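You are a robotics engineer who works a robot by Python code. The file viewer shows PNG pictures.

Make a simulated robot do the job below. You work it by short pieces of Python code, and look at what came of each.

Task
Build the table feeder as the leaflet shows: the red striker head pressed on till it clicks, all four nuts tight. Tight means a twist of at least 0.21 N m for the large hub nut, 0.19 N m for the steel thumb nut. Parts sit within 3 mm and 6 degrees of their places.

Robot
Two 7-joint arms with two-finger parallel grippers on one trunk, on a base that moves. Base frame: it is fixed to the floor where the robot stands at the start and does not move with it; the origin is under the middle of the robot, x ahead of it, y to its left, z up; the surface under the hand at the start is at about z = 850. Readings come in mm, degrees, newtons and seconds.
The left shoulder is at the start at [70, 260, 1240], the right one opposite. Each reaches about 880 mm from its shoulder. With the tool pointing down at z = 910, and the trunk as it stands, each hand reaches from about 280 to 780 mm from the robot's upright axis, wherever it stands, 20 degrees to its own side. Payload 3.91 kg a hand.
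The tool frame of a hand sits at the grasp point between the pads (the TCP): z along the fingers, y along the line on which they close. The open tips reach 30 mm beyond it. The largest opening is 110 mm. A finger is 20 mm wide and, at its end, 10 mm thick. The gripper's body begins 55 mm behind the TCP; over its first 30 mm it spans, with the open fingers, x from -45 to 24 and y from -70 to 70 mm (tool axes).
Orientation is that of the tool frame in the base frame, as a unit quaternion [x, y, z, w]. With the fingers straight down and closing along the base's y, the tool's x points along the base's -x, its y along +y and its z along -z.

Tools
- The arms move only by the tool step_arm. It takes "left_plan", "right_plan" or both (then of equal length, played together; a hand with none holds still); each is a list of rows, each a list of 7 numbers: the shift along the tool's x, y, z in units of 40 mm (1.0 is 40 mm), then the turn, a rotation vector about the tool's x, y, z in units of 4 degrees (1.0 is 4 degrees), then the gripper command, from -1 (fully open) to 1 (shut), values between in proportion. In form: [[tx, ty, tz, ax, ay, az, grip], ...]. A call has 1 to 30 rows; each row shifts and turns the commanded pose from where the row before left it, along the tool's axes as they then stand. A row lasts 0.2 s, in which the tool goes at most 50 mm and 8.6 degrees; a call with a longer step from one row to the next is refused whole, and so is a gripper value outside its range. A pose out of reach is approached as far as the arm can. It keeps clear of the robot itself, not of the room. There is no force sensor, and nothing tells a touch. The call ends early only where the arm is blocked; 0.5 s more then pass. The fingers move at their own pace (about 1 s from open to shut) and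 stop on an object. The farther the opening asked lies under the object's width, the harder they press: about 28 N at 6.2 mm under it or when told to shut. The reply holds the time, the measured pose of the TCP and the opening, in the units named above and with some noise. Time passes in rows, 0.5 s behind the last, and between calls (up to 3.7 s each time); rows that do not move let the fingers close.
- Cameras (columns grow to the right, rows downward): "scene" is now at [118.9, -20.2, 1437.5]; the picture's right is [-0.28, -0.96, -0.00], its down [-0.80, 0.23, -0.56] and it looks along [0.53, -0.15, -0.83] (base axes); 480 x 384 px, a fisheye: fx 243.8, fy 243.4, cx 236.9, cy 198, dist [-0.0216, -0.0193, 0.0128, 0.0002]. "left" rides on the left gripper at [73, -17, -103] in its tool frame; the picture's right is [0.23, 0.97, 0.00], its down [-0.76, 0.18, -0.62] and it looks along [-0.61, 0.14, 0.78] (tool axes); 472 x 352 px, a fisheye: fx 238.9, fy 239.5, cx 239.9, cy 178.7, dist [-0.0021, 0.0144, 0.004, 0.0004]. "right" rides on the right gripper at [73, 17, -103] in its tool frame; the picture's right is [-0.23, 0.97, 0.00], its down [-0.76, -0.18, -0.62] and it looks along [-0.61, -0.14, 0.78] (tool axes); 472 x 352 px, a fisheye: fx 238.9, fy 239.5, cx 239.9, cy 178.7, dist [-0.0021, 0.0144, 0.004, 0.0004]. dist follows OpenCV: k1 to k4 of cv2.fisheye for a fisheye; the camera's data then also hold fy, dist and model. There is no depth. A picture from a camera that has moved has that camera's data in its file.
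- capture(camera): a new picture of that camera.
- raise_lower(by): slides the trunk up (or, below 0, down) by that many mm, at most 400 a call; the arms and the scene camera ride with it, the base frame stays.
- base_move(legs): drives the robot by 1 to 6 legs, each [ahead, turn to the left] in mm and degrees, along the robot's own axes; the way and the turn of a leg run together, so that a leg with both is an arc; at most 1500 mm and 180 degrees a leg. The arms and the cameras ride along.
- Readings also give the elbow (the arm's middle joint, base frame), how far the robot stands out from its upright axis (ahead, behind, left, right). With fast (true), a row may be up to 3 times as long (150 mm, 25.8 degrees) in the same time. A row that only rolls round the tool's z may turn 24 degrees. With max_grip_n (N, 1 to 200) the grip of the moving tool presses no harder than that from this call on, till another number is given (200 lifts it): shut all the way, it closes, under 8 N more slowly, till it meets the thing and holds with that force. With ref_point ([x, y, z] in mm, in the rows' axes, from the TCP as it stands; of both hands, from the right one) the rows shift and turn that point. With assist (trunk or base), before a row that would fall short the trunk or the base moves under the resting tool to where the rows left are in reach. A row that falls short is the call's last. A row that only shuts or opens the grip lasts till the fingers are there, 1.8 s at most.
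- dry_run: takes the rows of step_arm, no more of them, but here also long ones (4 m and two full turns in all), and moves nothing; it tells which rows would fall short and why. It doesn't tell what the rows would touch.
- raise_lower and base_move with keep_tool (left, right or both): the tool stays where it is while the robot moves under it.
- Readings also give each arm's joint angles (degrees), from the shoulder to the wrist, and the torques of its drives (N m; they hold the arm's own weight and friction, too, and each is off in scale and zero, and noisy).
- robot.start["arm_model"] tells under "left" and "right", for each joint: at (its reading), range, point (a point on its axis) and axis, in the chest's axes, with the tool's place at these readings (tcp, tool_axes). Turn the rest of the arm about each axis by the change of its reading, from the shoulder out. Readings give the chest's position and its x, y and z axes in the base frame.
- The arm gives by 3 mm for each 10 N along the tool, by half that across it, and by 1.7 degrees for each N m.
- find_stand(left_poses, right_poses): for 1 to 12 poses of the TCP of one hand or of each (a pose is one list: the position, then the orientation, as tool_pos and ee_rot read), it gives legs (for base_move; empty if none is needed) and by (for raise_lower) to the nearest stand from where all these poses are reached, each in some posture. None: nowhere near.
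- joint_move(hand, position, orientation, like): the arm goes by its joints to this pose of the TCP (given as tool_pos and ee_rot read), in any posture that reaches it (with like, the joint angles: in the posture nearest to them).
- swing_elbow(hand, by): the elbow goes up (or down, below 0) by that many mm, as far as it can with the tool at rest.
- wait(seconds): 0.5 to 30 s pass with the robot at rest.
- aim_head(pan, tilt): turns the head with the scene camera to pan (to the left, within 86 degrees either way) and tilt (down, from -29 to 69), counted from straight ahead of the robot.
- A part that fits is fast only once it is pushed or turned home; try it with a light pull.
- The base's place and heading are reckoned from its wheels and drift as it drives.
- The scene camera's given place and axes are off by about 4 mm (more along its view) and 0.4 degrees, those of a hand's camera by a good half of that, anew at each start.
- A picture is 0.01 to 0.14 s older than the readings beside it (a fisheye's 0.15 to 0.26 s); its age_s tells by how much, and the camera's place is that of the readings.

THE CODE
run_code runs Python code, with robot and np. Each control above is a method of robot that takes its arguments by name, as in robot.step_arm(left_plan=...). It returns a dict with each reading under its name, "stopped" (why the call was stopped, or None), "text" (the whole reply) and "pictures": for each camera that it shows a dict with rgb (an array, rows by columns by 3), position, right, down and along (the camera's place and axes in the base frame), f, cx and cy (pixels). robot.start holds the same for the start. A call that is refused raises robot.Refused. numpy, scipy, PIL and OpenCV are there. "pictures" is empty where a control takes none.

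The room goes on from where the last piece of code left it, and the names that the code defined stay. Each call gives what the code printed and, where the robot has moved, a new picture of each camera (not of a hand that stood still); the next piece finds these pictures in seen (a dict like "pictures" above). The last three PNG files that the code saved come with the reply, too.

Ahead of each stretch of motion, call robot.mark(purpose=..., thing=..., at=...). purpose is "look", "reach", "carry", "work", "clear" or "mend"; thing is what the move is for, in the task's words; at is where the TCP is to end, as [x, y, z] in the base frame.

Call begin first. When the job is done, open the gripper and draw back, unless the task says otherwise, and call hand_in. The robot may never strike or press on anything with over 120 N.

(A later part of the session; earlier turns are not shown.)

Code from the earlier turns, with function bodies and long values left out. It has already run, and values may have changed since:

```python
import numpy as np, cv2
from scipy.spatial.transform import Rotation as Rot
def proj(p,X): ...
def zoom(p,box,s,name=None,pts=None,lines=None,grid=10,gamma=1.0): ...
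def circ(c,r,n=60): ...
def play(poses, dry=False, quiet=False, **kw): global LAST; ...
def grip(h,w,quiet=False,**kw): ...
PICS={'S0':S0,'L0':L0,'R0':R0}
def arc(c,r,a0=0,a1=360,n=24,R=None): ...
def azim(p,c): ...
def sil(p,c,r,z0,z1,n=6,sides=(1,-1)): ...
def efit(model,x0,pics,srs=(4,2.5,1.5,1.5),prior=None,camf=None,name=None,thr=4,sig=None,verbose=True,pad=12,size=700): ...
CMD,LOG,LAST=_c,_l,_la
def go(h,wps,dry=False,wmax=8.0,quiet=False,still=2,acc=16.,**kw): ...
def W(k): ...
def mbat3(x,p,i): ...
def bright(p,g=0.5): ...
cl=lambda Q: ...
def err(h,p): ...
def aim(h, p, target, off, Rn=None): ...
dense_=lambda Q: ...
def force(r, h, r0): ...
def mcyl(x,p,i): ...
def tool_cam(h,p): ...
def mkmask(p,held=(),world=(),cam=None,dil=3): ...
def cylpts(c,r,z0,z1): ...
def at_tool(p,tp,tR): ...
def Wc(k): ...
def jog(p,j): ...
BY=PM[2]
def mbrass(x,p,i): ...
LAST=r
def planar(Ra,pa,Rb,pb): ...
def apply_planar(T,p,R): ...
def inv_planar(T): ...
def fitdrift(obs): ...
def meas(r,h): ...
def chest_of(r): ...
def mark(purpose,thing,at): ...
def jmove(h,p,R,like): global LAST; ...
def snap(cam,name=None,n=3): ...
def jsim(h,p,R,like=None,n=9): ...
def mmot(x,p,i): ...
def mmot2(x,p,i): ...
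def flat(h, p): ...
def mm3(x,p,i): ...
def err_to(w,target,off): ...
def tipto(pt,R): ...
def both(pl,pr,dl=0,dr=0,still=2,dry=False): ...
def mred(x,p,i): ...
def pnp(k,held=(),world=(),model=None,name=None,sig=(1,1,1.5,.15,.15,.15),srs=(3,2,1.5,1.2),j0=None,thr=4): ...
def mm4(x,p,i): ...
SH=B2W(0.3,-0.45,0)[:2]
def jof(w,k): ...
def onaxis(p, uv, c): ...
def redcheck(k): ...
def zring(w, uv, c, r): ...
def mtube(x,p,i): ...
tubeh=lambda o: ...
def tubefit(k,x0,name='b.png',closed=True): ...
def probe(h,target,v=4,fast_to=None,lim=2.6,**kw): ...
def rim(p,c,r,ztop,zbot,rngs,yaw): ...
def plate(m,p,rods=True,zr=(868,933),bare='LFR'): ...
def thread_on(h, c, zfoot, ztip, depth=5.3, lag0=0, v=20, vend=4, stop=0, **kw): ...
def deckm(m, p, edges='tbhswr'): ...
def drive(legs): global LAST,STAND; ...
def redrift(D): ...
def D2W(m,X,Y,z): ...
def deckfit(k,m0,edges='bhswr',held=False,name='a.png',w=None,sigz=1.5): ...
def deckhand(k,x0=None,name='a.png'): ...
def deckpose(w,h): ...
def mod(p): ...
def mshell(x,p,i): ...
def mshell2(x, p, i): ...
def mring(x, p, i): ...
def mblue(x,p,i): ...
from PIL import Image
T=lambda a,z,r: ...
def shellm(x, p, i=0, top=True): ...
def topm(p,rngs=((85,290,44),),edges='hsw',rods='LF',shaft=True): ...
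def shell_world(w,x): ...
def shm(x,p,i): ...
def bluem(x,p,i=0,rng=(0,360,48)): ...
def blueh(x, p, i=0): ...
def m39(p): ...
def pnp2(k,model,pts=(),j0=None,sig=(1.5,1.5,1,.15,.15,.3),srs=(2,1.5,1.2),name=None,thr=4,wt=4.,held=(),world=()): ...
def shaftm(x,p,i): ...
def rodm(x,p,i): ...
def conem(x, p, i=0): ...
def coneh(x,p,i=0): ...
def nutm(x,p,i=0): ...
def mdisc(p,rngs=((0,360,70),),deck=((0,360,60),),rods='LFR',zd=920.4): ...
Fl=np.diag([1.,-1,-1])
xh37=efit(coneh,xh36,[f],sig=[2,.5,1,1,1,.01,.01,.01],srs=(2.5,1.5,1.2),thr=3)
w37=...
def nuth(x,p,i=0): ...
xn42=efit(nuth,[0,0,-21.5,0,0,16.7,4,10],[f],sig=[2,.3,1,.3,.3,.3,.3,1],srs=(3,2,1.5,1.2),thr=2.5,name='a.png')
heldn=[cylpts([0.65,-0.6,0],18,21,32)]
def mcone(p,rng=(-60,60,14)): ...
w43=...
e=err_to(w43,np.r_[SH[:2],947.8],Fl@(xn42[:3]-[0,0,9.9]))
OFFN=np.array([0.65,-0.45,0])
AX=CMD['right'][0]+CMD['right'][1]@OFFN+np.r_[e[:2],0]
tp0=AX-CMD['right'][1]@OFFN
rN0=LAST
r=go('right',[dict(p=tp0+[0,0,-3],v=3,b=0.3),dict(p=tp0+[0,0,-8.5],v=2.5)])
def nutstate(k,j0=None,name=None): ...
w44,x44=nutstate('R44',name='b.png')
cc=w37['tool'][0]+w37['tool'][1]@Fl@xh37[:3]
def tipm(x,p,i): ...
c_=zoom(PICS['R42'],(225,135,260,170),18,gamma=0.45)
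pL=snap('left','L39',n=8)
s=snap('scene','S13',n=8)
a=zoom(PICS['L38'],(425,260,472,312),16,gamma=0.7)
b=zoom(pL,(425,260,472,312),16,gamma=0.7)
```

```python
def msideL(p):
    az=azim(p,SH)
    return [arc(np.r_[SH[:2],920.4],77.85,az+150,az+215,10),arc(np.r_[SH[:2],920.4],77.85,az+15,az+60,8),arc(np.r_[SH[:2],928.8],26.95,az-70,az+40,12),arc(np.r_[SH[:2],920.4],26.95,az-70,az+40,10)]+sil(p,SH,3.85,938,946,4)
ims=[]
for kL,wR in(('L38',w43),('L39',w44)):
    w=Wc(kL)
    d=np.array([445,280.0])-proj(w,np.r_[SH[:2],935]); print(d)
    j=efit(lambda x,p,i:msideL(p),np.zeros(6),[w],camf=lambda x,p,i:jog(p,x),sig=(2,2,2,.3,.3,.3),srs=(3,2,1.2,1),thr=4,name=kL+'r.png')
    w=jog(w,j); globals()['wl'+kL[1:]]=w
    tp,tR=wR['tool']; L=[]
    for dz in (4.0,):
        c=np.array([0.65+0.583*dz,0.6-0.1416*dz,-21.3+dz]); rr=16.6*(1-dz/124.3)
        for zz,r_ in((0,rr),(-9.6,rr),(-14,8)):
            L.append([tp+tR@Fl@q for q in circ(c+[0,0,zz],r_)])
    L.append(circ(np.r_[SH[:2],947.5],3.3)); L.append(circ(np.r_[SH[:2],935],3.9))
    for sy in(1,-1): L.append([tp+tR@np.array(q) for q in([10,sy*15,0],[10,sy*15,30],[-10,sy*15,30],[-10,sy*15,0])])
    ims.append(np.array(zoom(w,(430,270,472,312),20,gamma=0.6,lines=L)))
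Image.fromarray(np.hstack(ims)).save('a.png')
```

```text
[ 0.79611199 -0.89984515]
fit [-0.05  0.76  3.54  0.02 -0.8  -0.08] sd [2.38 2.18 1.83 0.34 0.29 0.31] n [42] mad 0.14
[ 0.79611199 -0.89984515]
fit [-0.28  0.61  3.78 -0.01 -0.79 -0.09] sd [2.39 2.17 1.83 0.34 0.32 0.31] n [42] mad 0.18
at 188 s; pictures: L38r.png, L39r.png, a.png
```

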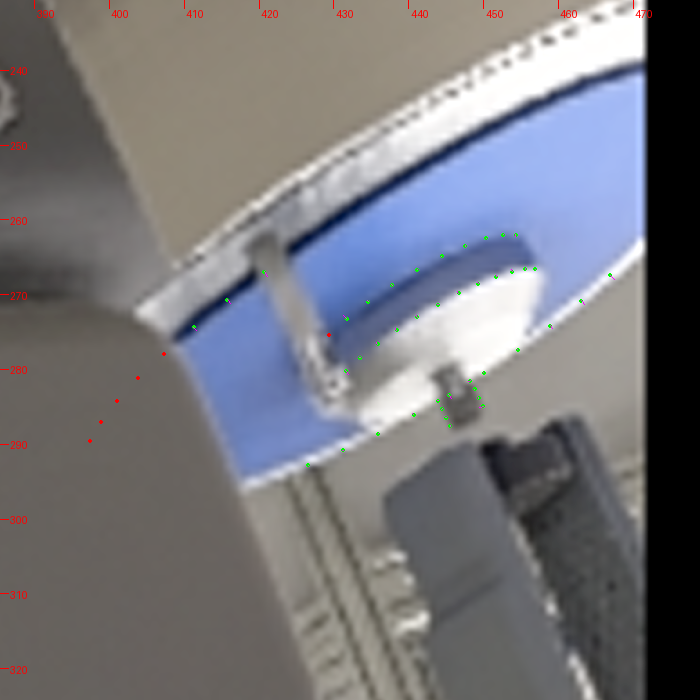

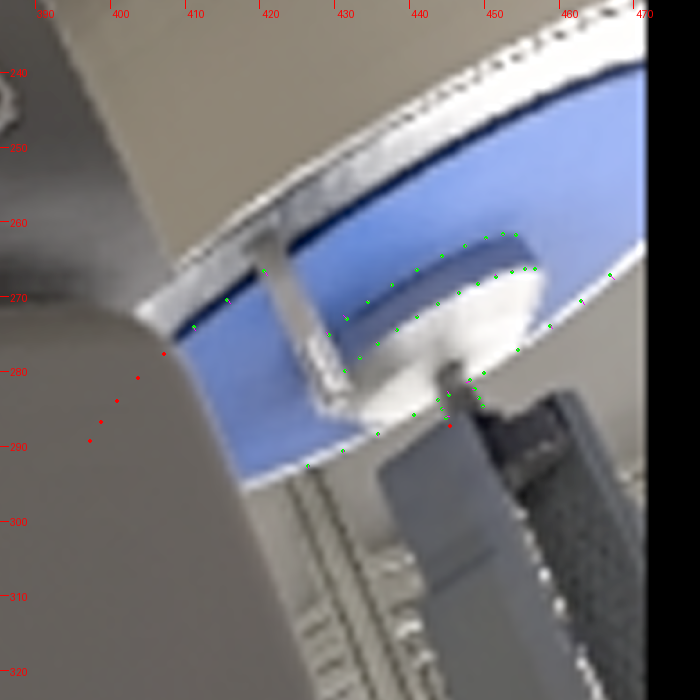

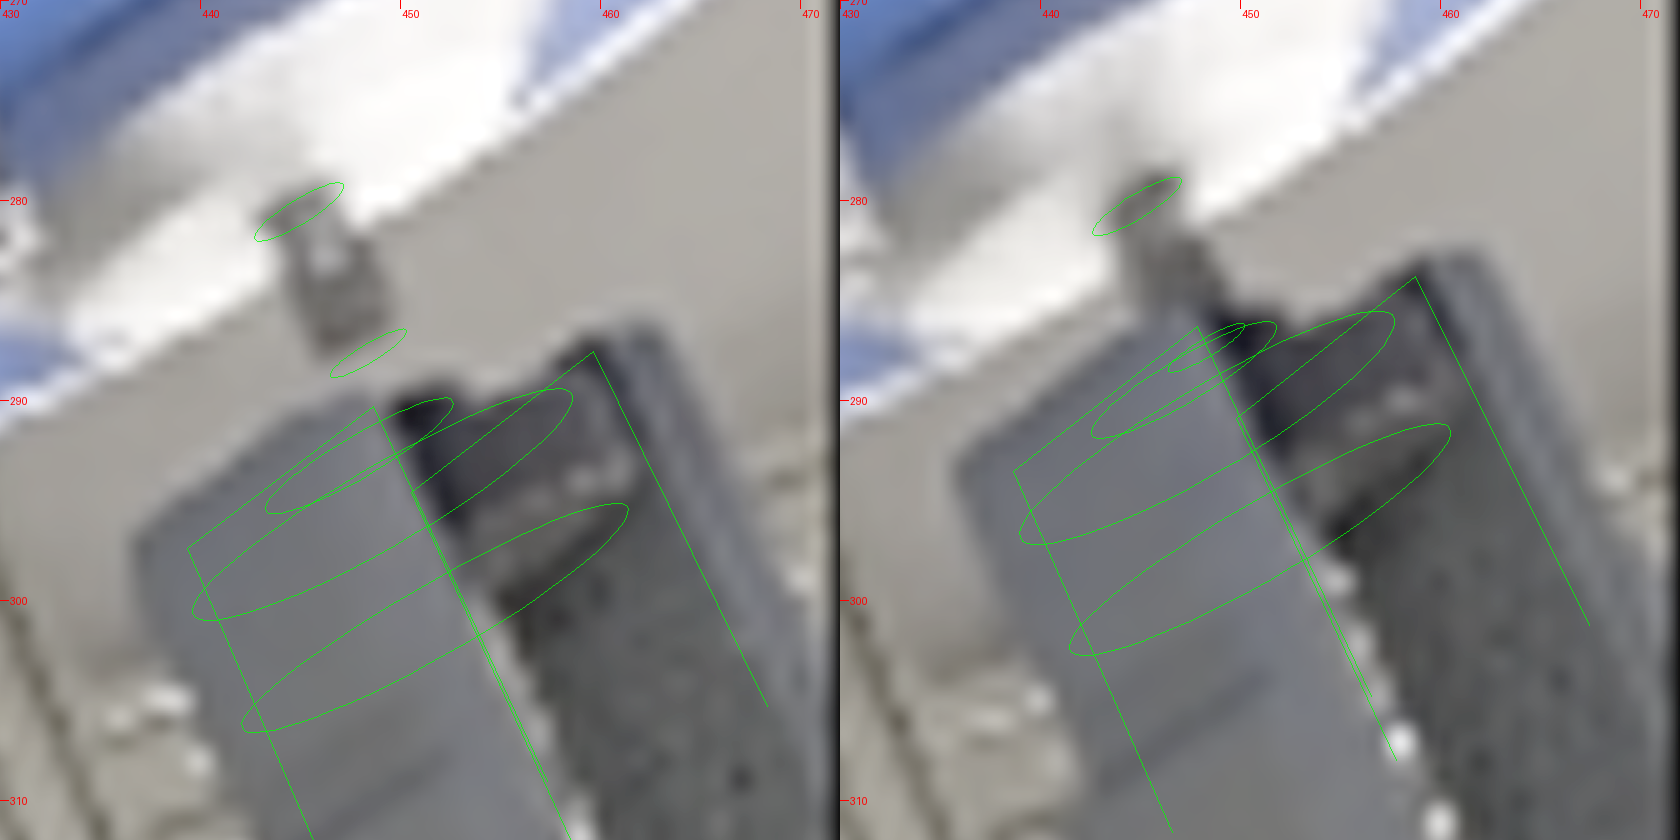

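```python
dz=3.1
xn=np.array([0.65+0.583*dz,0.58-0.1416*dz,-21.3+dz,0,0,16.61*(1-dz/124.3),4.1*(1-dz/124.3),9.65])
def nutstate(k,j0=None,name=None,fix=False):
    p=snap('right',k)
    f=flat('right',p); x=efit(nuth,xn,[f],sig=[2,.3,.3,.5,.5,.01,.01,.01],srs=(3,2,1.5,1.2),thr=2.5,verbose=False)
    w=pnp2(k,lambda p:mdisc(p,deck=(),rods=''),j0=j0 if j0 is not None else [1.8,0.8,-0.6,0,0.1,-0.35],held=heldn,srs=(4,3,2,1.5,1.2),sig=(1.5,1.5,2,.1,.1,.1),name=name)
    top=w['tool'][0]+w['tool'][1]@Fl@x[:3]
    print('in hand',x[:5].round(2),'jof',jof(w,k).round(2),'nut top',(top-np.r_[SH[:2],0]).round(2),'bottom',round(top[2]-13.1,2))
    return w,x
OFFN=np.array([2.45,0,0])
AX0=AX.copy(); tp1=AX-CMD['right'][1]@OFFN+np.array([0.4,0,0]); tp1[2]=CMD['right'][0][2]+5.2
mark('mend','hub nut',tp1)
r=go('right',[dict(p=CMD['right'][0]+[0,0,4],v=4,b=0.5),dict(p=tp1,v=3)])
w45,x45=nutstate('R45')
pL=snap('left','L40',n=8); zoom(pL,(430,270,472,312),20,'a.png',gamma=0.6)
```

```text
t 188.6 stopped None chest [9.7, -0.2, 1241.0]
right [ 455.1543925 -122.6057648  982.4      ] err [ 0.8 -0.9 -0.1] [0.   0.   0.01] yaw -22.6 w 29.9 
   q [106.0, -0.7, -111.6, 100.6, -65.8, 11.9, -160.7] tq [21.28, 2.25, 8.48, -2.98, -0.27, 0.03, 0.41] elb [375.1, -325.1, 1333.0]
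R45 cam-cmd [ 0.76  0.99 -1.23] [ 0.07  0.07 -0.04]
fit [-1.58 -0.54 -0.21 -0.06 -0.06  0.  ] sd [0.2  0.21 0.14 0.13 0.14 0.13] n [54] mad 0.07
in hand [  2.59   0.2  -18.07  -0.05  -2.05] jof [ 0.22  0.26 -0.81] nut top [ -1.29  -0.82 963.62] bottom 950.52
L40 cam-cmd [-0.14  2.16  0.07] [-0.09  0.39 -0.24]
at 189 s; pictures: scene, a.png
```

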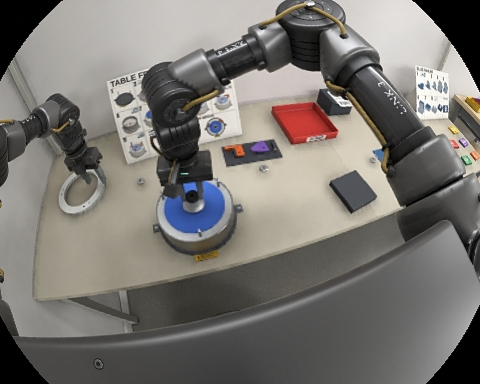

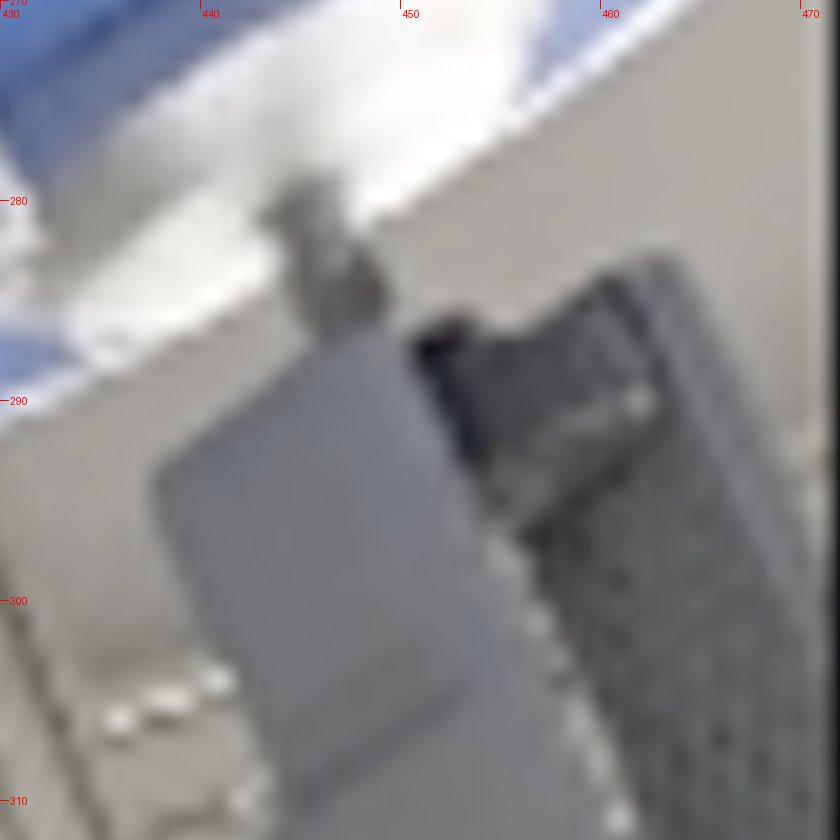

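```python
tp2=tp1+[1.1,1.15,0]
mark('carry','hub nut',tp2+[0,0,-4])
rN1=LAST
r=go('right',[dict(p=tp2+[0,0,-0.3],v=2,b=0.1),dict(p=tp2+[0,0,-4.0],v=1.5)])
print(force(r,'right',rN1))
w46,x46=nutstate('R46',j0=[0.3,0.3,0,0,0,0])
pL=snap('left','L41',n=8); zoom(pL,(430,270,472,312),20,'a.png',gamma=0.6)
```

```text
t 189.9 stopped None chest [9.9, 0.0, 1241.0]
right [ 456.24917041 -119.90364316  978.        ] err [ 0.8  0.7 -0.5] [0.02 0.11 0.01] yaw -22.6 w 29.9 
   q [105.6, -1.1, -111.9, 100.0, -65.6, 11.7, -161.0] tq [21.27, 2.2, 8.3, -3.0, -0.25, 0.05, 0.39] elb [379.2, -324.8, 1331.1]
[-0.1  0.1  0.3]
R46 cam-cmd [ 1.12  1.47 -1.16] [ 0.04  0.03 -0.06]
fit [ 0.16  0.18 -0.57 -0.05 -0.04 -0.  ] sd [0.17 0.2  0.13 0.13 0.12 0.13] n [56] mad 0.07
in hand [  2.64   0.15 -17.98   0.09  -2.14] jof [ 0.46  0.48 -0.57] nut top [  0.04   0.6  959.94] bottom 946.84
L41 cam-cmd [-0.58  2.03 -2.03] [-0.02  0.29 -0.2 ]
at 190 s; pictures: scene, right, a.png
```

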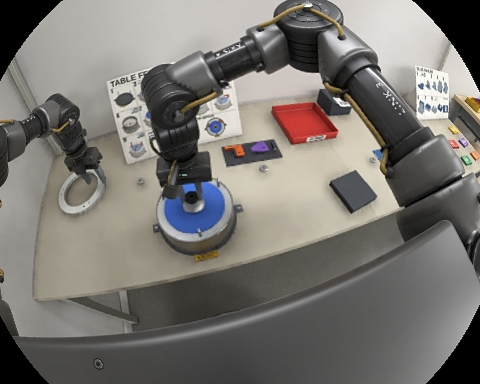

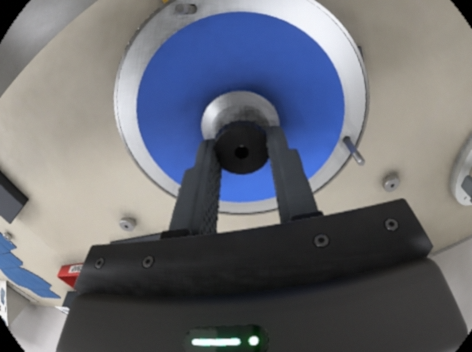

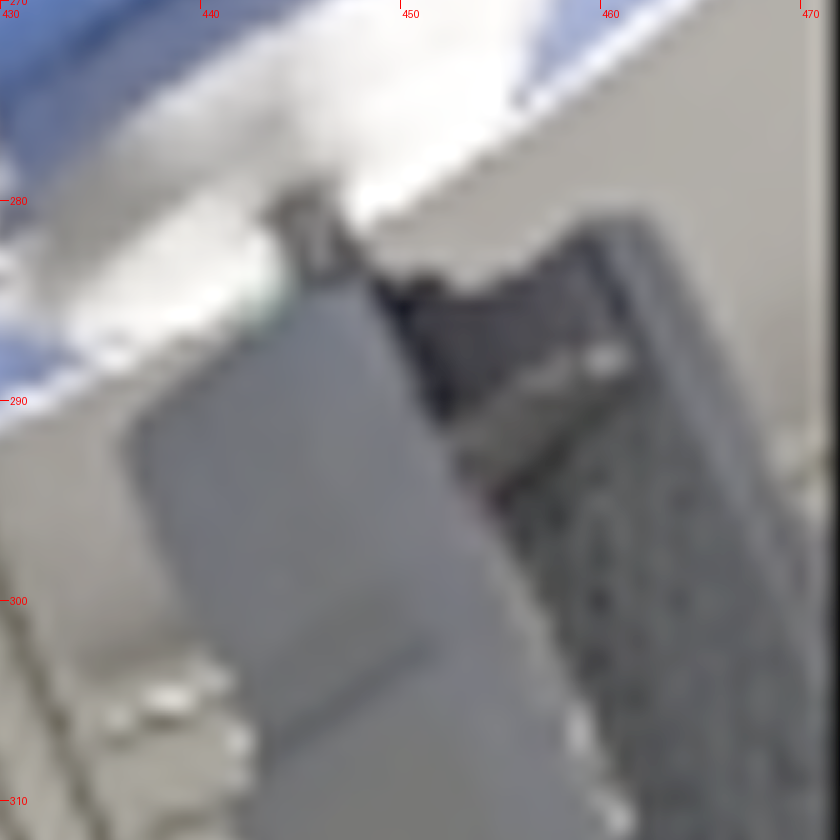

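```python
mark('work','hub nut',tp2+[0,0,-12])
r=go('right',[dict(p=tp2+[0,-0.3,-6.8],v=1.5)])
print(force(r,'right',rN1))
w47,x47=nutstate('R47',j0=[0.3,0.3,0,0,0,0])
```

```text
t 190.8 stopped None chest [9.7, 0.0, 1241.0]
right [ 457.3516817  -121.20151405  974.5       ] err [ 1.9 -0.3 -1.2] [0.   0.   0.01] yaw -22.6 w 29.9 
   q [105.3, -1.1, -112.1, 99.9, -65.5, 11.4, -161.1] tq [20.86, 2.05, 8.22, -3.28, -0.25, 0.06, 0.37] elb [379.8, -325.1, 1330.4]
[-0.8 -0.3  1.6]
R47 cam-cmd [ 2.03  1.71 -1.77] [ 0.06  0.02 -0.06]
fit [ 0.07 -0.22 -0.38 -0.05 -0.06  0.  ] sd [0.18 0.18 0.12 0.12 0.13 0.13] n [55] mad 0.04
in hand [  2.63   0.16 -18.02   0.02  -2.05] jof [ 0.37  0.08 -0.38] nut top [ -0.03  -0.11 957.3 ] bottom 944.2
at 191 s; pictures: scene
```

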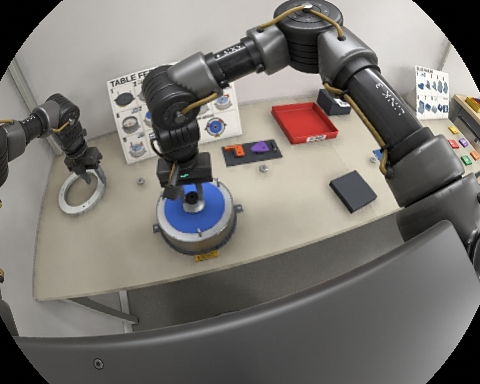

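```python
r=go('right',[dict(p=tp2+[0,-0.3,-9.8],v=1.5)])
print(force(r,'right',rN1))
w48,x48=nutstate('R48',j0=[0.3,0.1,0,0,0,0])
zoom(w48,(190,80,300,190),8,'a.png',gamma=0.5)
```

```text
t 191.7 stopped None chest [9.7, 0.0, 1241.0]
right [ 456.74897614 -119.80267668  972.7       ] err [ 1.3  1.1 -0. ] [0.02 0.11 0.01] yaw -22.6 w 29.9 
   q [105.0, -1.2, -112.3, 99.7, -65.4, 11.2, -161.2] tq [21.34, 2.78, 8.29, -2.98, -0.33, -0.11, 0.38] elb [377.4, -325.9, 1329.4]
[-0.3  0.8 -0. ]
R48 cam-cmd [ 1.75  1.43 -1.67] [0.04 0.13 0.08]
fit [ 0.31  0.36 -0.37 -0.06 -0.06 -0.  ] sd [0.18 0.18 0.12 0.13 0.13 0.13] n [56] mad 0.06
in hand [  2.59   0.14 -18.23   0.07  -1.25] jof [ 0.61  0.46 -0.37] nut top [  0.24   0.27 954.09] bottom 940.99
at 192 s; pictures: scene, a.png
```

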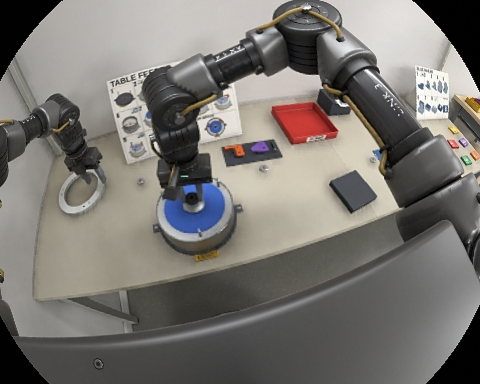

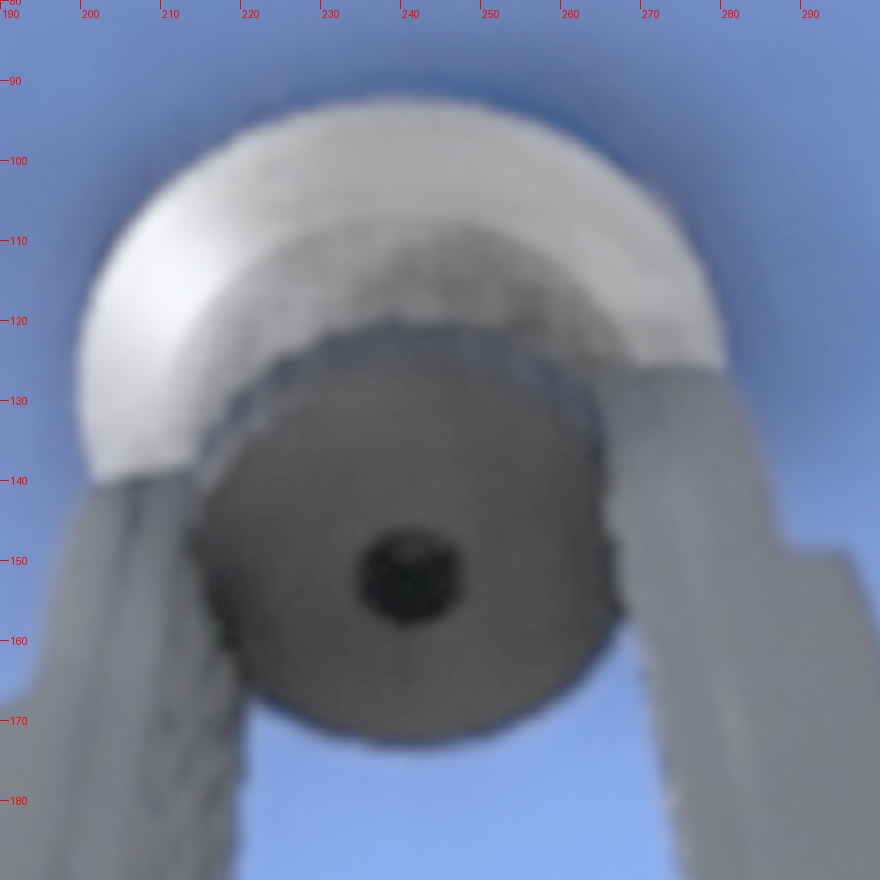

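```python
r=go('right',[dict(p=tp2+[0,-0.3,-12.8],v=1.5)])
print(force(r,'right',rN1))
w49,x49=nutstate('R49',j0=[0.5,0.3,0,0,0,0])
```

```text
t 192.6 stopped None chest [9.5, 0.0, 1241.0]
right [ 458.05013372 -120.40016221  971.2       ] err [2.6 0.5 1.5] [-0.09  0.13  0.01] yaw -22.6 w 29.9 
   q [104.8, -1.3, -112.4, 99.5, -65.3, 11.1, -161.3] tq [20.58, 2.25, 7.7, -2.69, -0.23, -0.14, 0.42] elb [380.4, -325.7, 1327.4]
[0.  0.4 2.1]
R49 cam-cmd [2.51 1.57 1.13] [0.   0.06 0.  ]
fit [-0.26  0.31  1.18 -0.05 -0.04 -0.  ] sd [0.16 0.18 0.12 0.12 0.12 0.13] n [56] mad 0.07
in hand [  2.58   0.14 -18.12   0.03  -1.83] jof [0.24 0.61 1.18] nut top [ -0.12   0.41 952.75] bottom 939.65
at 193 s; pictures: scene
```

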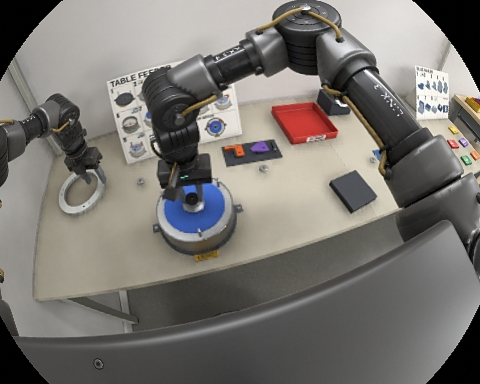

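```python
def yaw_of(R): return (np.degrees(np.arctan2(-R[1,0],-R[0,0]))-BY)%360
def turn(h,deg,dz=0.,off=np.zeros(3),step=20.,w=None,ramp=True,still=1,quiet=False,axis=None,**kw):
    # deg>0: clockwise seen from above, about the upright axis through the tool point off
    p,R,w0=CMD[h]; ax=p+R@off if axis is None else np.r_[axis[:2],p[2]]; w=w0 if w is None else w
    n=int(np.ceil(abs(deg)/step+(1 if ramp else 0))); wt=np.ones(n)
    if ramp and n>2: wt[0]=wt[-1]=0.5
    s=np.cumsum(wt)/wt.sum(); P=[]
    for t in s:
        Rn=Rot.from_euler('z',-deg*t,degrees=True).as_matrix()@R; P.append((ax-Rn@off+[0,0,dz*t],Rn,w))
    r=play({h:P+[P[-1]]*still},quiet=True,**kw)
    if not quiet:
        pm,Rm=meas(r,h); dy=(yaw_of(Rm)-yaw_of(CMD[h][1])+180)%360-180
        print('t',r['time_s'],r['stopped'],'yaw',round(yaw_of(CMD[h][1]),1),'lag',round(dy,2),'err',(pm-CMD[h][0]).round(1),'w',r[h+'_width'],'j7',r[h+'_joint angles'][6],'tq',r[h+'_joint torques'])
    return r
print(yaw_of(CMD['right'][1]))
OFFN=np.array([2.55,-0.1,0])
try:
    r=turn('right',160,dz=-0.6,off=OFFN,still=2)
except robot.Refused as e_:
    print('refused',e_)
print(force(r,'right',rN1))
w50,x50=nutstate('R50',j0=[0.5,0.3,0.5,0,0,0])
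```

```text
351.99999999999994
t 194.9 None yaw 192.0 lag -0.24 err [1.  1.5 1. ] w 29.9 j7 -1.2 tq [19.61, 2.61, 6.72, -2.91, -0.55, -0.5, 0.46]
[-1.2  1.2  5.4]
R50 cam-cmd [ 1.56  1.89 -0.26] [ 0.07 -0.07 -0.37]
fit [0.32 0.2  0.59 0.01 0.08 0.  ] sd [0.17 0.17 0.13 0.12 0.15 0.13] n [53] mad 0.07
in hand [  2.72   0.1  -18.08   0.12  -1.06] jof [0.82 0.5  1.09] nut top [  0.64   0.35 952.1 ] bottom 939.0
at 195 s; pictures: scene, right
```

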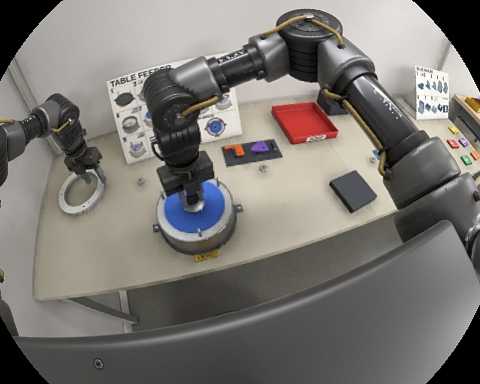

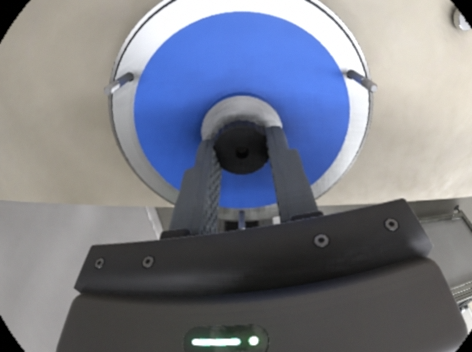

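```python
r=turn('right',164,dz=-0.5,off=OFFN,still=2)
print(force(r,'right',rN1))
w51,x51=nutstate('R51',j0=[0.5,0.3,0.8,0,0,0])
pL=snap('left','L42',n=8); zoom(pL,(425,260,472,312),16,'a.png',gamma=0.6)
```

```text
t 197.4 None yaw 28.0 lag -0.4 err [1.2 1.3 1.5] w 29.9 j7 161.4 tq [19.04, 2.33, 7.04, -2.0, -0.51, 0.01, 0.46]
[1.7 1.1 4.5]
R51 cam-cmd [ 1.76  1.63 -0.06] [-0.01  0.05 -0.49]
fit [-0.26  0.18  0.31 -0.   -0.1  -0.  ] sd [0.18 0.17 0.13 0.11 0.16 0.13] n [54] mad 0.05
in hand [  2.6    0.1  -18.09   0.    -1.75] jof [0.24 0.48 1.11] nut top [ -0.1    0.32 951.61] bottom 938.51
L42 cam-cmd [-1.24  1.61  0.27] [-0.17  0.49 -0.17]
at 197 s; pictures: scene, right, a.png
```

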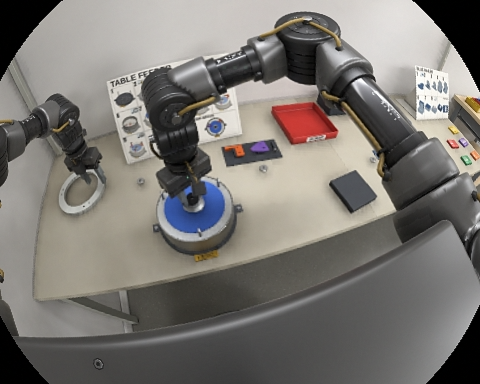

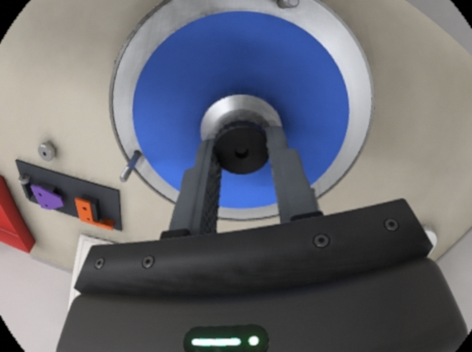

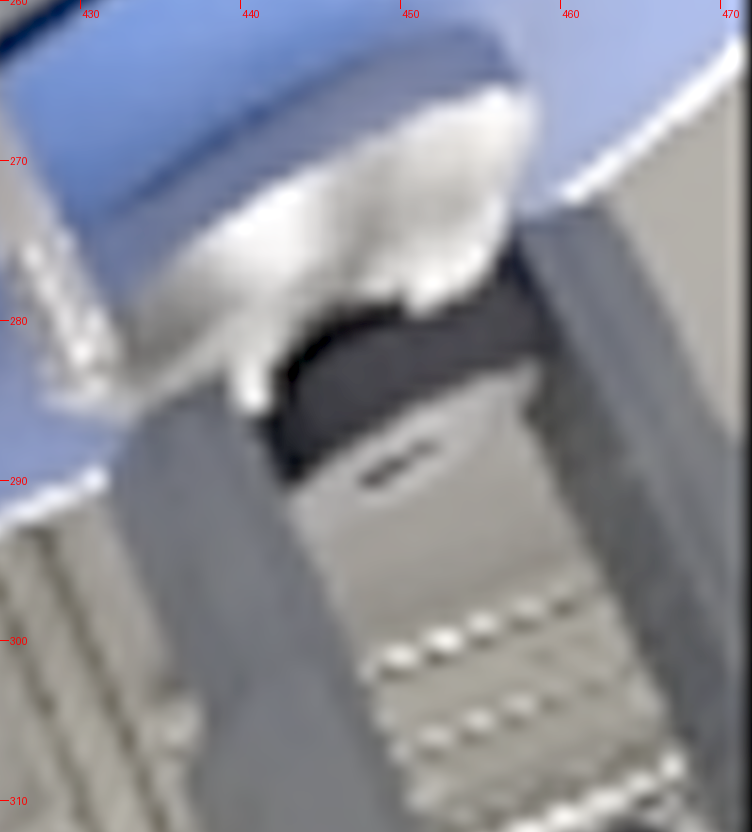

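```python
def rewind(h,deg,axis,dz,wopen,step=23.5,**kw):
    p,R,w0=CMD[h]
    play({h:[(p+[0,0,min(dz,1.5)],R,wopen)]*2},quiet=True)
    p=CMD[h][0]; n=int(np.ceil(deg/step+1)); wt=np.ones(n); wt[0]=wt[-1]=0.5; s=np.cumsum(wt)/wt.sum(); q=np.r_[axis[:2],p[2]+dz-min(dz,1.5)]
    P=[(p+(q-p)*min(1,t*3),Rot.from_euler('z',deg*t,degrees=True).as_matrix()@R,wopen) for t in s]
    r=play({h:P},quiet=True); r=grip(h,0,quiet=True,**kw)
    print('regrip t',r['time_s'],'w',r[h+'_width'],'j7',r[h+'_joint angles'][6],'err',(meas(r,h)[0]-CMD[h][0]).round(1),'tq',r[h+'_joint torques']); return r
AXc=CMD['right'][0]+CMD['right'][1]@OFFN-[0.1,0.3,0]
mark('work','hub nut',np.r_[AXc[:2],CMD['right'][0][2]+2])
r=rewind('right',326,AXc,3.2,42)
w52,x52=nutstate('R52',j0=[0.5,0.3,0,0,0,0])
```

```text
regrip t 202.6 w 31.5 j7 -155.1 err [-0.2  0.2 -0.9] tq [19.83, 5.06, 5.44, -3.23, -0.87, 0.24, 0.37]
R52 cam-cmd [ 1.4   2.67 -1.96] [ 0.42 -0.04 -0.09]
fit [-0.41  0.91 -0.35 -0.01 -0.11  0.  ] sd [0.2  0.16 0.13 0.11 0.16 0.13] n [54] mad 0.06
in hand [  6.34  -1.   -10.18   0.04  -5.9 ] jof [ 0.09  1.21 -0.35] nut top [ -5.91   3.93 961.26] bottom 948.16
at 203 s; pictures: scene, right
```

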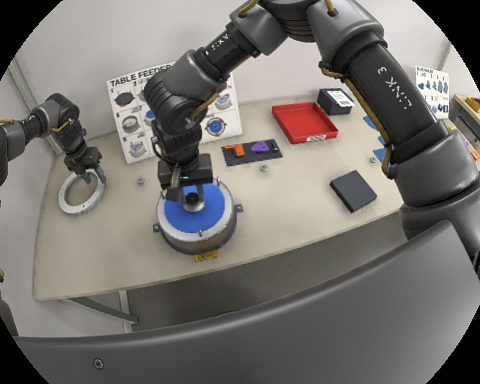

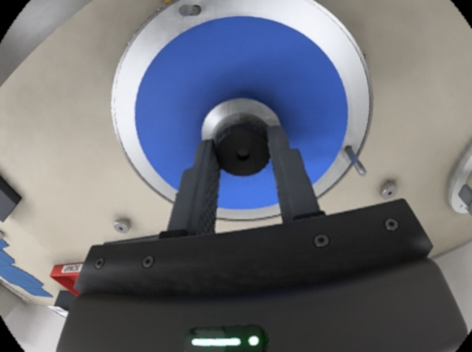

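```python
xn=np.r_[0,0.1,-20.3,0,0,xn[5:]]
w52,x52=nutstate('R52',j0=[0.5,0.3,0,0,0,0])
print(LAST['right_joint angles'],LAST['right_elbow'],LAST['chest position'])
for L_ in LOG[-5:]: print(L_['time_s'],L_['right_joint angles'],L_['right_joint torques'],L_['right_width'])
zoom(w52,(190,80,300,190),8,'a.png',gamma=0.5)
```

```text
R52 cam-cmd [ 1.4   2.67 -1.96] [ 0.42 -0.04 -0.09]
fit [-0.41  0.92 -0.35 -0.01 -0.11  0.  ] sd [0.2  0.16 0.13 0.11 0.16 0.13] n [54] mad 0.06
in hand [ -0.42  -0.01 -20.22   0.2   -0.75] jof [ 0.09  1.22 -0.35] nut top [  0.1    0.63 951.24] bottom 938.14
[116.9, -7.4, -130.1, 103.2, -42.1, 17.0, -155.1] [359.6, -280.8, 1389.5] [8.7, -0.2, 1240.5]
194.9 [102.0, -0.1, -108.0, 100.3, -70.1, 8.7, -1.2] [19.61, 2.61, 6.72, -2.91, -0.55, -0.5, 0.46] 29.9
197.4 [101.1, -0.3, -107.1, 98.5, -71.4, 8.5, 161.4] [19.04, 2.33, 7.04, -2.0, -0.51, 0.01, 0.46] 29.9
198.2 [101.1, -0.2, -107.1, 98.7, -71.5, 8.4, 161.5] [21.3, 1.75, 8.74, -2.41, -0.22, 0.05, 0.35] 41.9
201.6 [116.9, -7.6, -130.1, 103.1, -42.2, 17.1, -155.1] [20.67, 4.76, 6.65, -3.91, -0.35, 0.15, 0.42] 41.9
202.6 [116.9, -7.4, -130.1, 103.2, -42.1, 17.0, -155.1] [19.83, 5.06, 5.44, -3.23, -0.87, 0.24, 0.37] 31.5
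at 203 s; pictures: a.png
```

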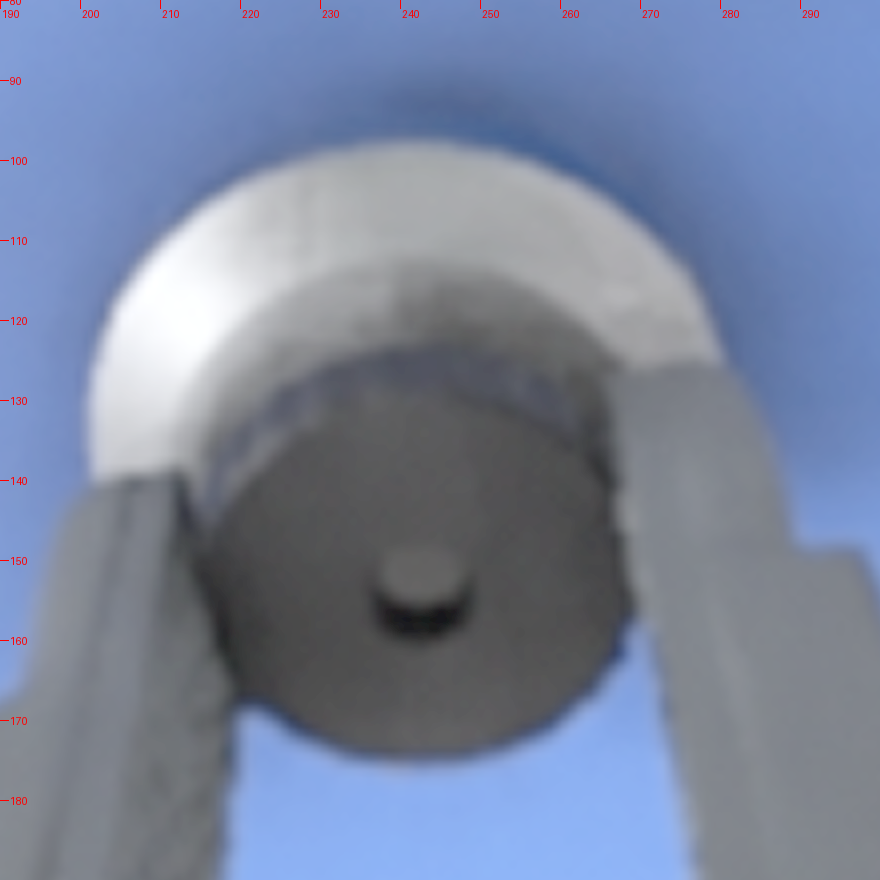

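```python
AXc=CMD['right'][0]+[0,0.3,0]
r=turn('right',326,dz=-1.15,axis=AXc,still=2)
w53,x53=nutstate('R53',j0=[0.5,0.3,0,0,0,0])
pL=snap('left','L43',n=8); zoom(pL,(425,260,472,312),16,'a.png',gamma=0.6); print(LAST['right_joint angles'])
```

```text
t 206.8 None yaw 28.0 lag -0.29 err [ 0.7  1.6 -0.2] w 31.4 j7 161.9 tq [21.69, 2.31, 8.02, -2.29, -0.95, 0.16, 0.35]
R53 cam-cmd [ 1.53  1.47 -1.9 ] [ 0.18  0.04 -0.39]
fit [-0.4   0.35 -0.37 -0.01 -0.03 -0.  ] sd [0.14 0.17 0.13 0.11 0.11 0.13] n [53] mad 0.06
in hand [ -0.26   0.04 -19.78   0.1   -1.76] jof [ 0.1   0.65 -0.37] nut top [ -0.06   0.52 950.49] bottom 937.39
L43 cam-cmd [-1.08  1.72 -0.2 ] [-0.17  0.51 -0.17]
[101.0, 0.1, -107.0, 99.5, -71.3, 8.1, 161.9]
at 207 s; pictures: scene, right, a.png
```

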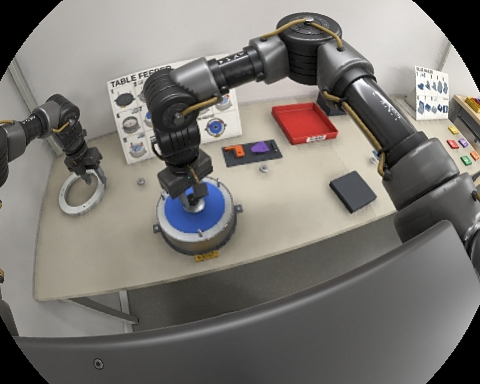

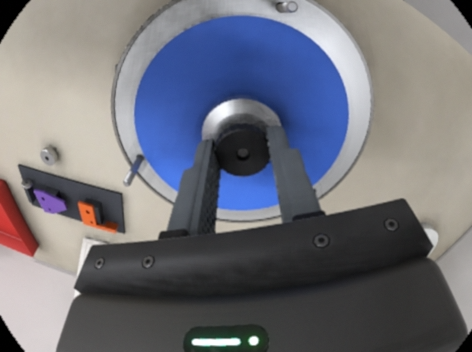

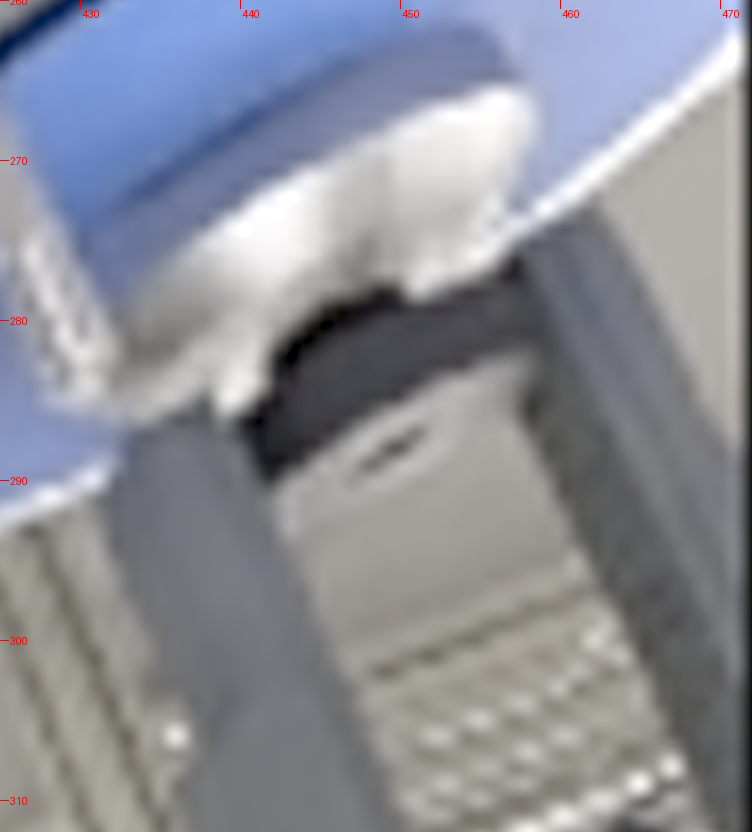

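```python
AXc=CMD['right'][0].copy()
r=rewind('right',326,AXc,0.0,40)
t0=r['right_joint torques'][6]
for k in range(3):
    r=turn('right',108.6,dz=-0.38,axis=AXc,still=0,step=21)
    if abs(r['right_joint torques'][6]-0.39)>0.17: break
r=robot.wait(seconds=0.5) if False else r
w54,x54=nutstate('R54',j0=[0.5,0.3,0,0,0,0])
```

```text
regrip t 212.0 w 32.3 j7 -155.0 err [ 1.3  1.2 -1.7] tq [20.21, 4.58, 5.92, -4.19, -0.45, 0.1, 0.39]
t 213.8 None yaw 245.4 lag -0.25 err [ 1.6  0.2 -0.3] w 32.3 j7 -52.3 tq [21.82, 3.34, 6.78, -3.44, -1.1, 0.08, 0.42]
t 215.6 None yaw 136.8 lag -0.06 err [ 1.8  0.4 -0.2] w 32.3 j7 53.4 tq [21.52, 3.56, 7.49, -3.37, -1.26, -0.35, 0.41]
t 217.3 None yaw 28.2 lag -0.02 err [ 2.   1.3 -0.8] w 32.3 j7 161.3 tq [20.06, 2.59, 7.33, -2.09, -1.0, 0.08, 0.39]
R54 cam-cmd [ 1.24  1.22 -1.2 ] [-0.09  0.14 -0.26]
fit [-0.43  0.2  -0.98 -0.07  0.   -0.  ] sd [0.13 0.2  0.12 0.14 0.11 0.13] n [53] mad 0.06
in hand [ -0.16   0.05 -18.87  -0.09  -1.88] jof [ 0.07  0.5  -0.98] nut top [ -0.19   0.31 949.67] bottom 936.57
at 217 s; pictures: scene
```

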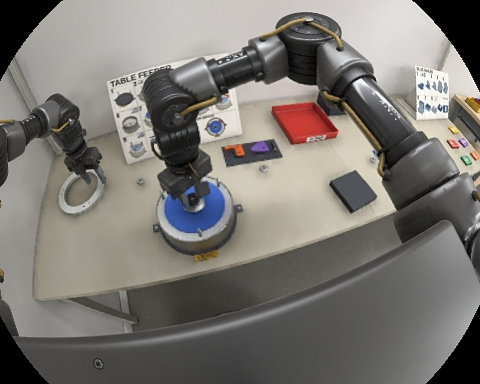

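```python
pL=snap('left','L44',n=10)
ims=[np.array(zoom(PICS[k],(432,268,462,296),18,gamma=0.7)) for k in('L42','L43','L44')]
Image.fromarray(np.hstack(ims)).save('a.png')
ims=[np.array(zoom(PICS[k],(195,90,290,180),6,gamma=0.5)) for k in('R51','R53','R54')]
Image.fromarray(np.hstack(ims)).save('b.png')
for k,w_ in(('R51',w51),('R53',w53),('R54',w54)):
    ww=dict(w_); ww.pop('mask',None); az=azim(ww,SH)
    x=efit(lambda x,p,i:[arc([SH[0],SH[1],x[0]],26.92,az-70,az+70,20),arc([SH[0],SH[1],x[0]+6.0],19.87,az-50,az+50,12)],[929.2],[ww],srs=(3,2,1.2),thr=2,verbose=False); print(k,'cone top',x+6)
```

```text
L44 cam-cmd [-1.24  1.71  0.07] [-0.17  0.49 -0.16]
R51 cone top [933.11790846]
R53 cone top [933.78663381]
R54 cone top [933.54767748]
at 217 s; pictures: a.png, b.png
```

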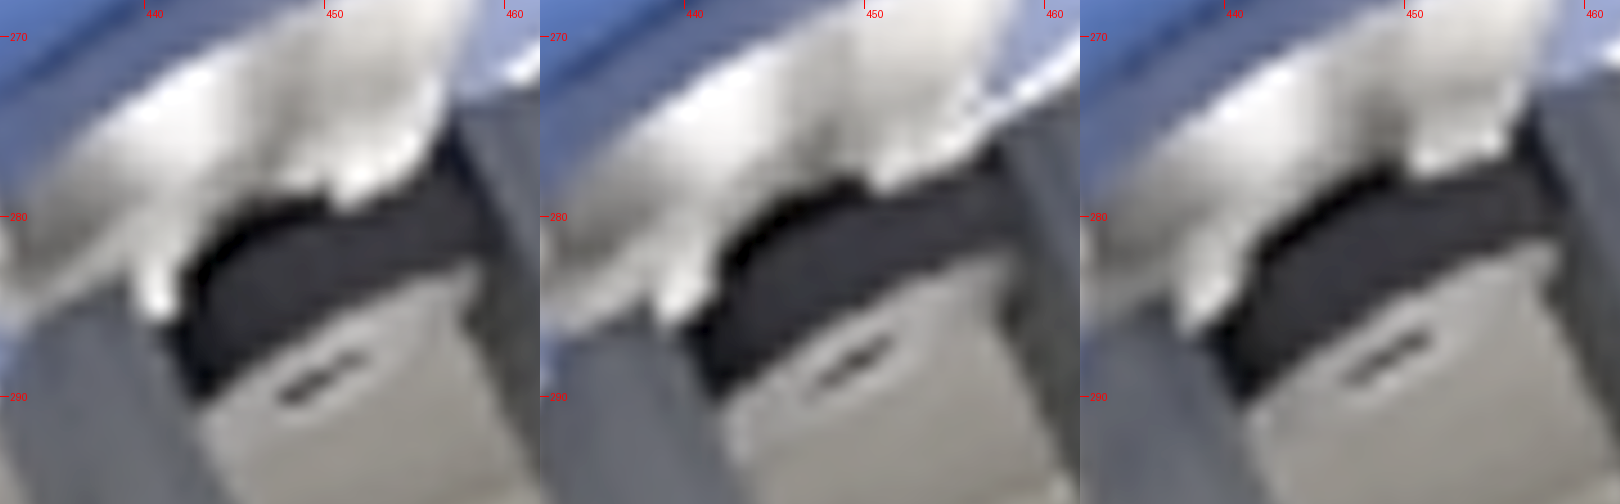

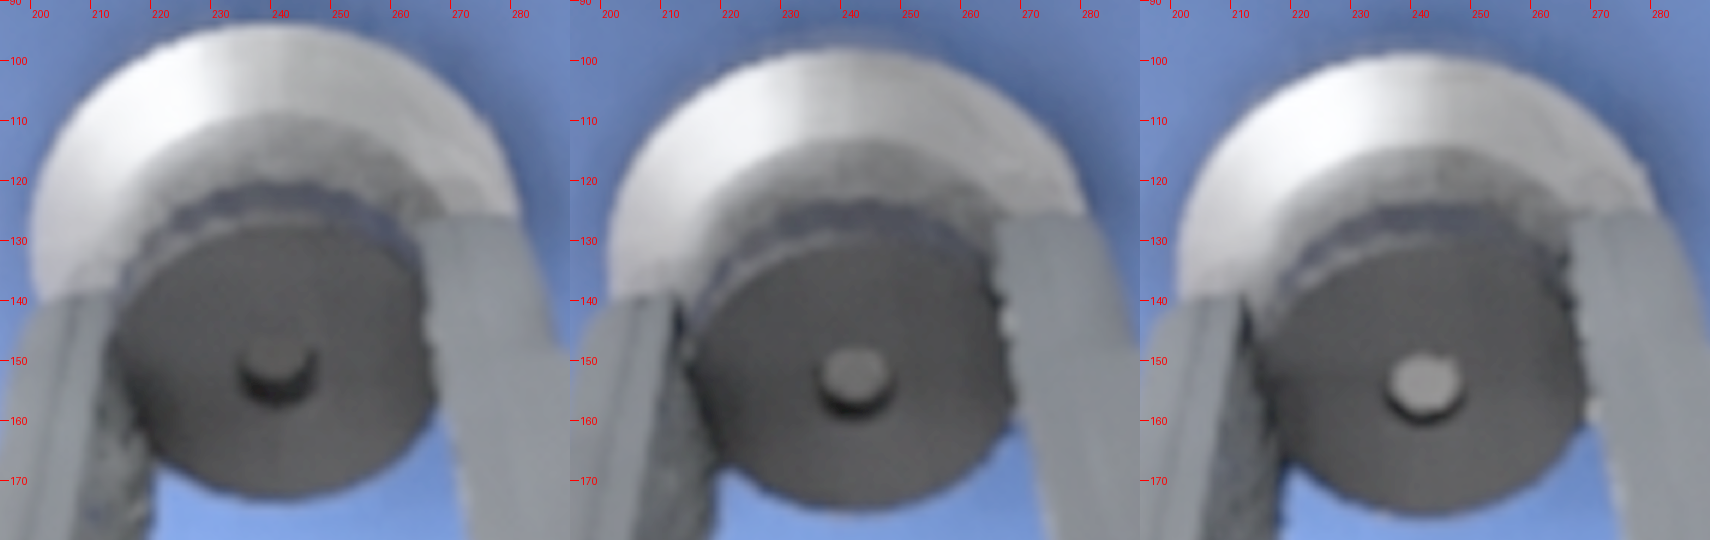

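```python
def stroke(h,axis,base,total=326,parts=3,pitch=1.1,thr=0.17):
    for k in range(parts):
        r=turn(h,total/parts,dz=-pitch*total/parts/360,axis=axis,still=0,step=22)
        if abs(r[h+'_joint torques'][6]-base)>thr: return r,True
    return r,False
r=rewind('right',326,AXc,0.8,40)
r,tight=stroke('right',AXc,0.39)
w55,x55=nutstate('R55',j0=[0.5,0.3,0,0,0,0])
zoom(w55,(195,90,290,180),8,'a.png',gamma=0.5)
```

```text
regrip t 222.6 w 31.8 j7 -155.7 err [ 1.   0.3 -1. ] tq [20.38, 4.19, 6.06, -3.81, -0.45, 0.11, 0.38]
t 224.4 None yaw 245.5 lag 0.28 err [ 0.5  0.3 -1. ] w 31.8 j7 -52.9 tq [21.29, 4.14, 6.72, -3.94, -1.11, -0.3, 0.49]
t 225.9 None yaw 136.9 lag 0.49 err [ 1.4 -0.2 -0.8] w 32.5 j7 52.7 tq [20.65, 2.64, 7.88, -2.51, -0.91, 0.08, 0.79]
R55 cam-cmd [ 2.61  0.54 -2.24] [ 0.13 -0.11  0.5 ]
fit [ 0.97 -1.37 -1.7   0.1  -0.06  0.  ] sd [0.18 0.18 0.14 0.16 0.13 0.13] n [49] mad 0.09
in hand [ -1.56  -0.67 -20.31   5.1    2.12] jof [ 1.47 -1.07 -1.7 ] nut top [ -0.34  -0.23 947.64] bottom 934.54
at 226 s; pictures: scene, right, a.png
```

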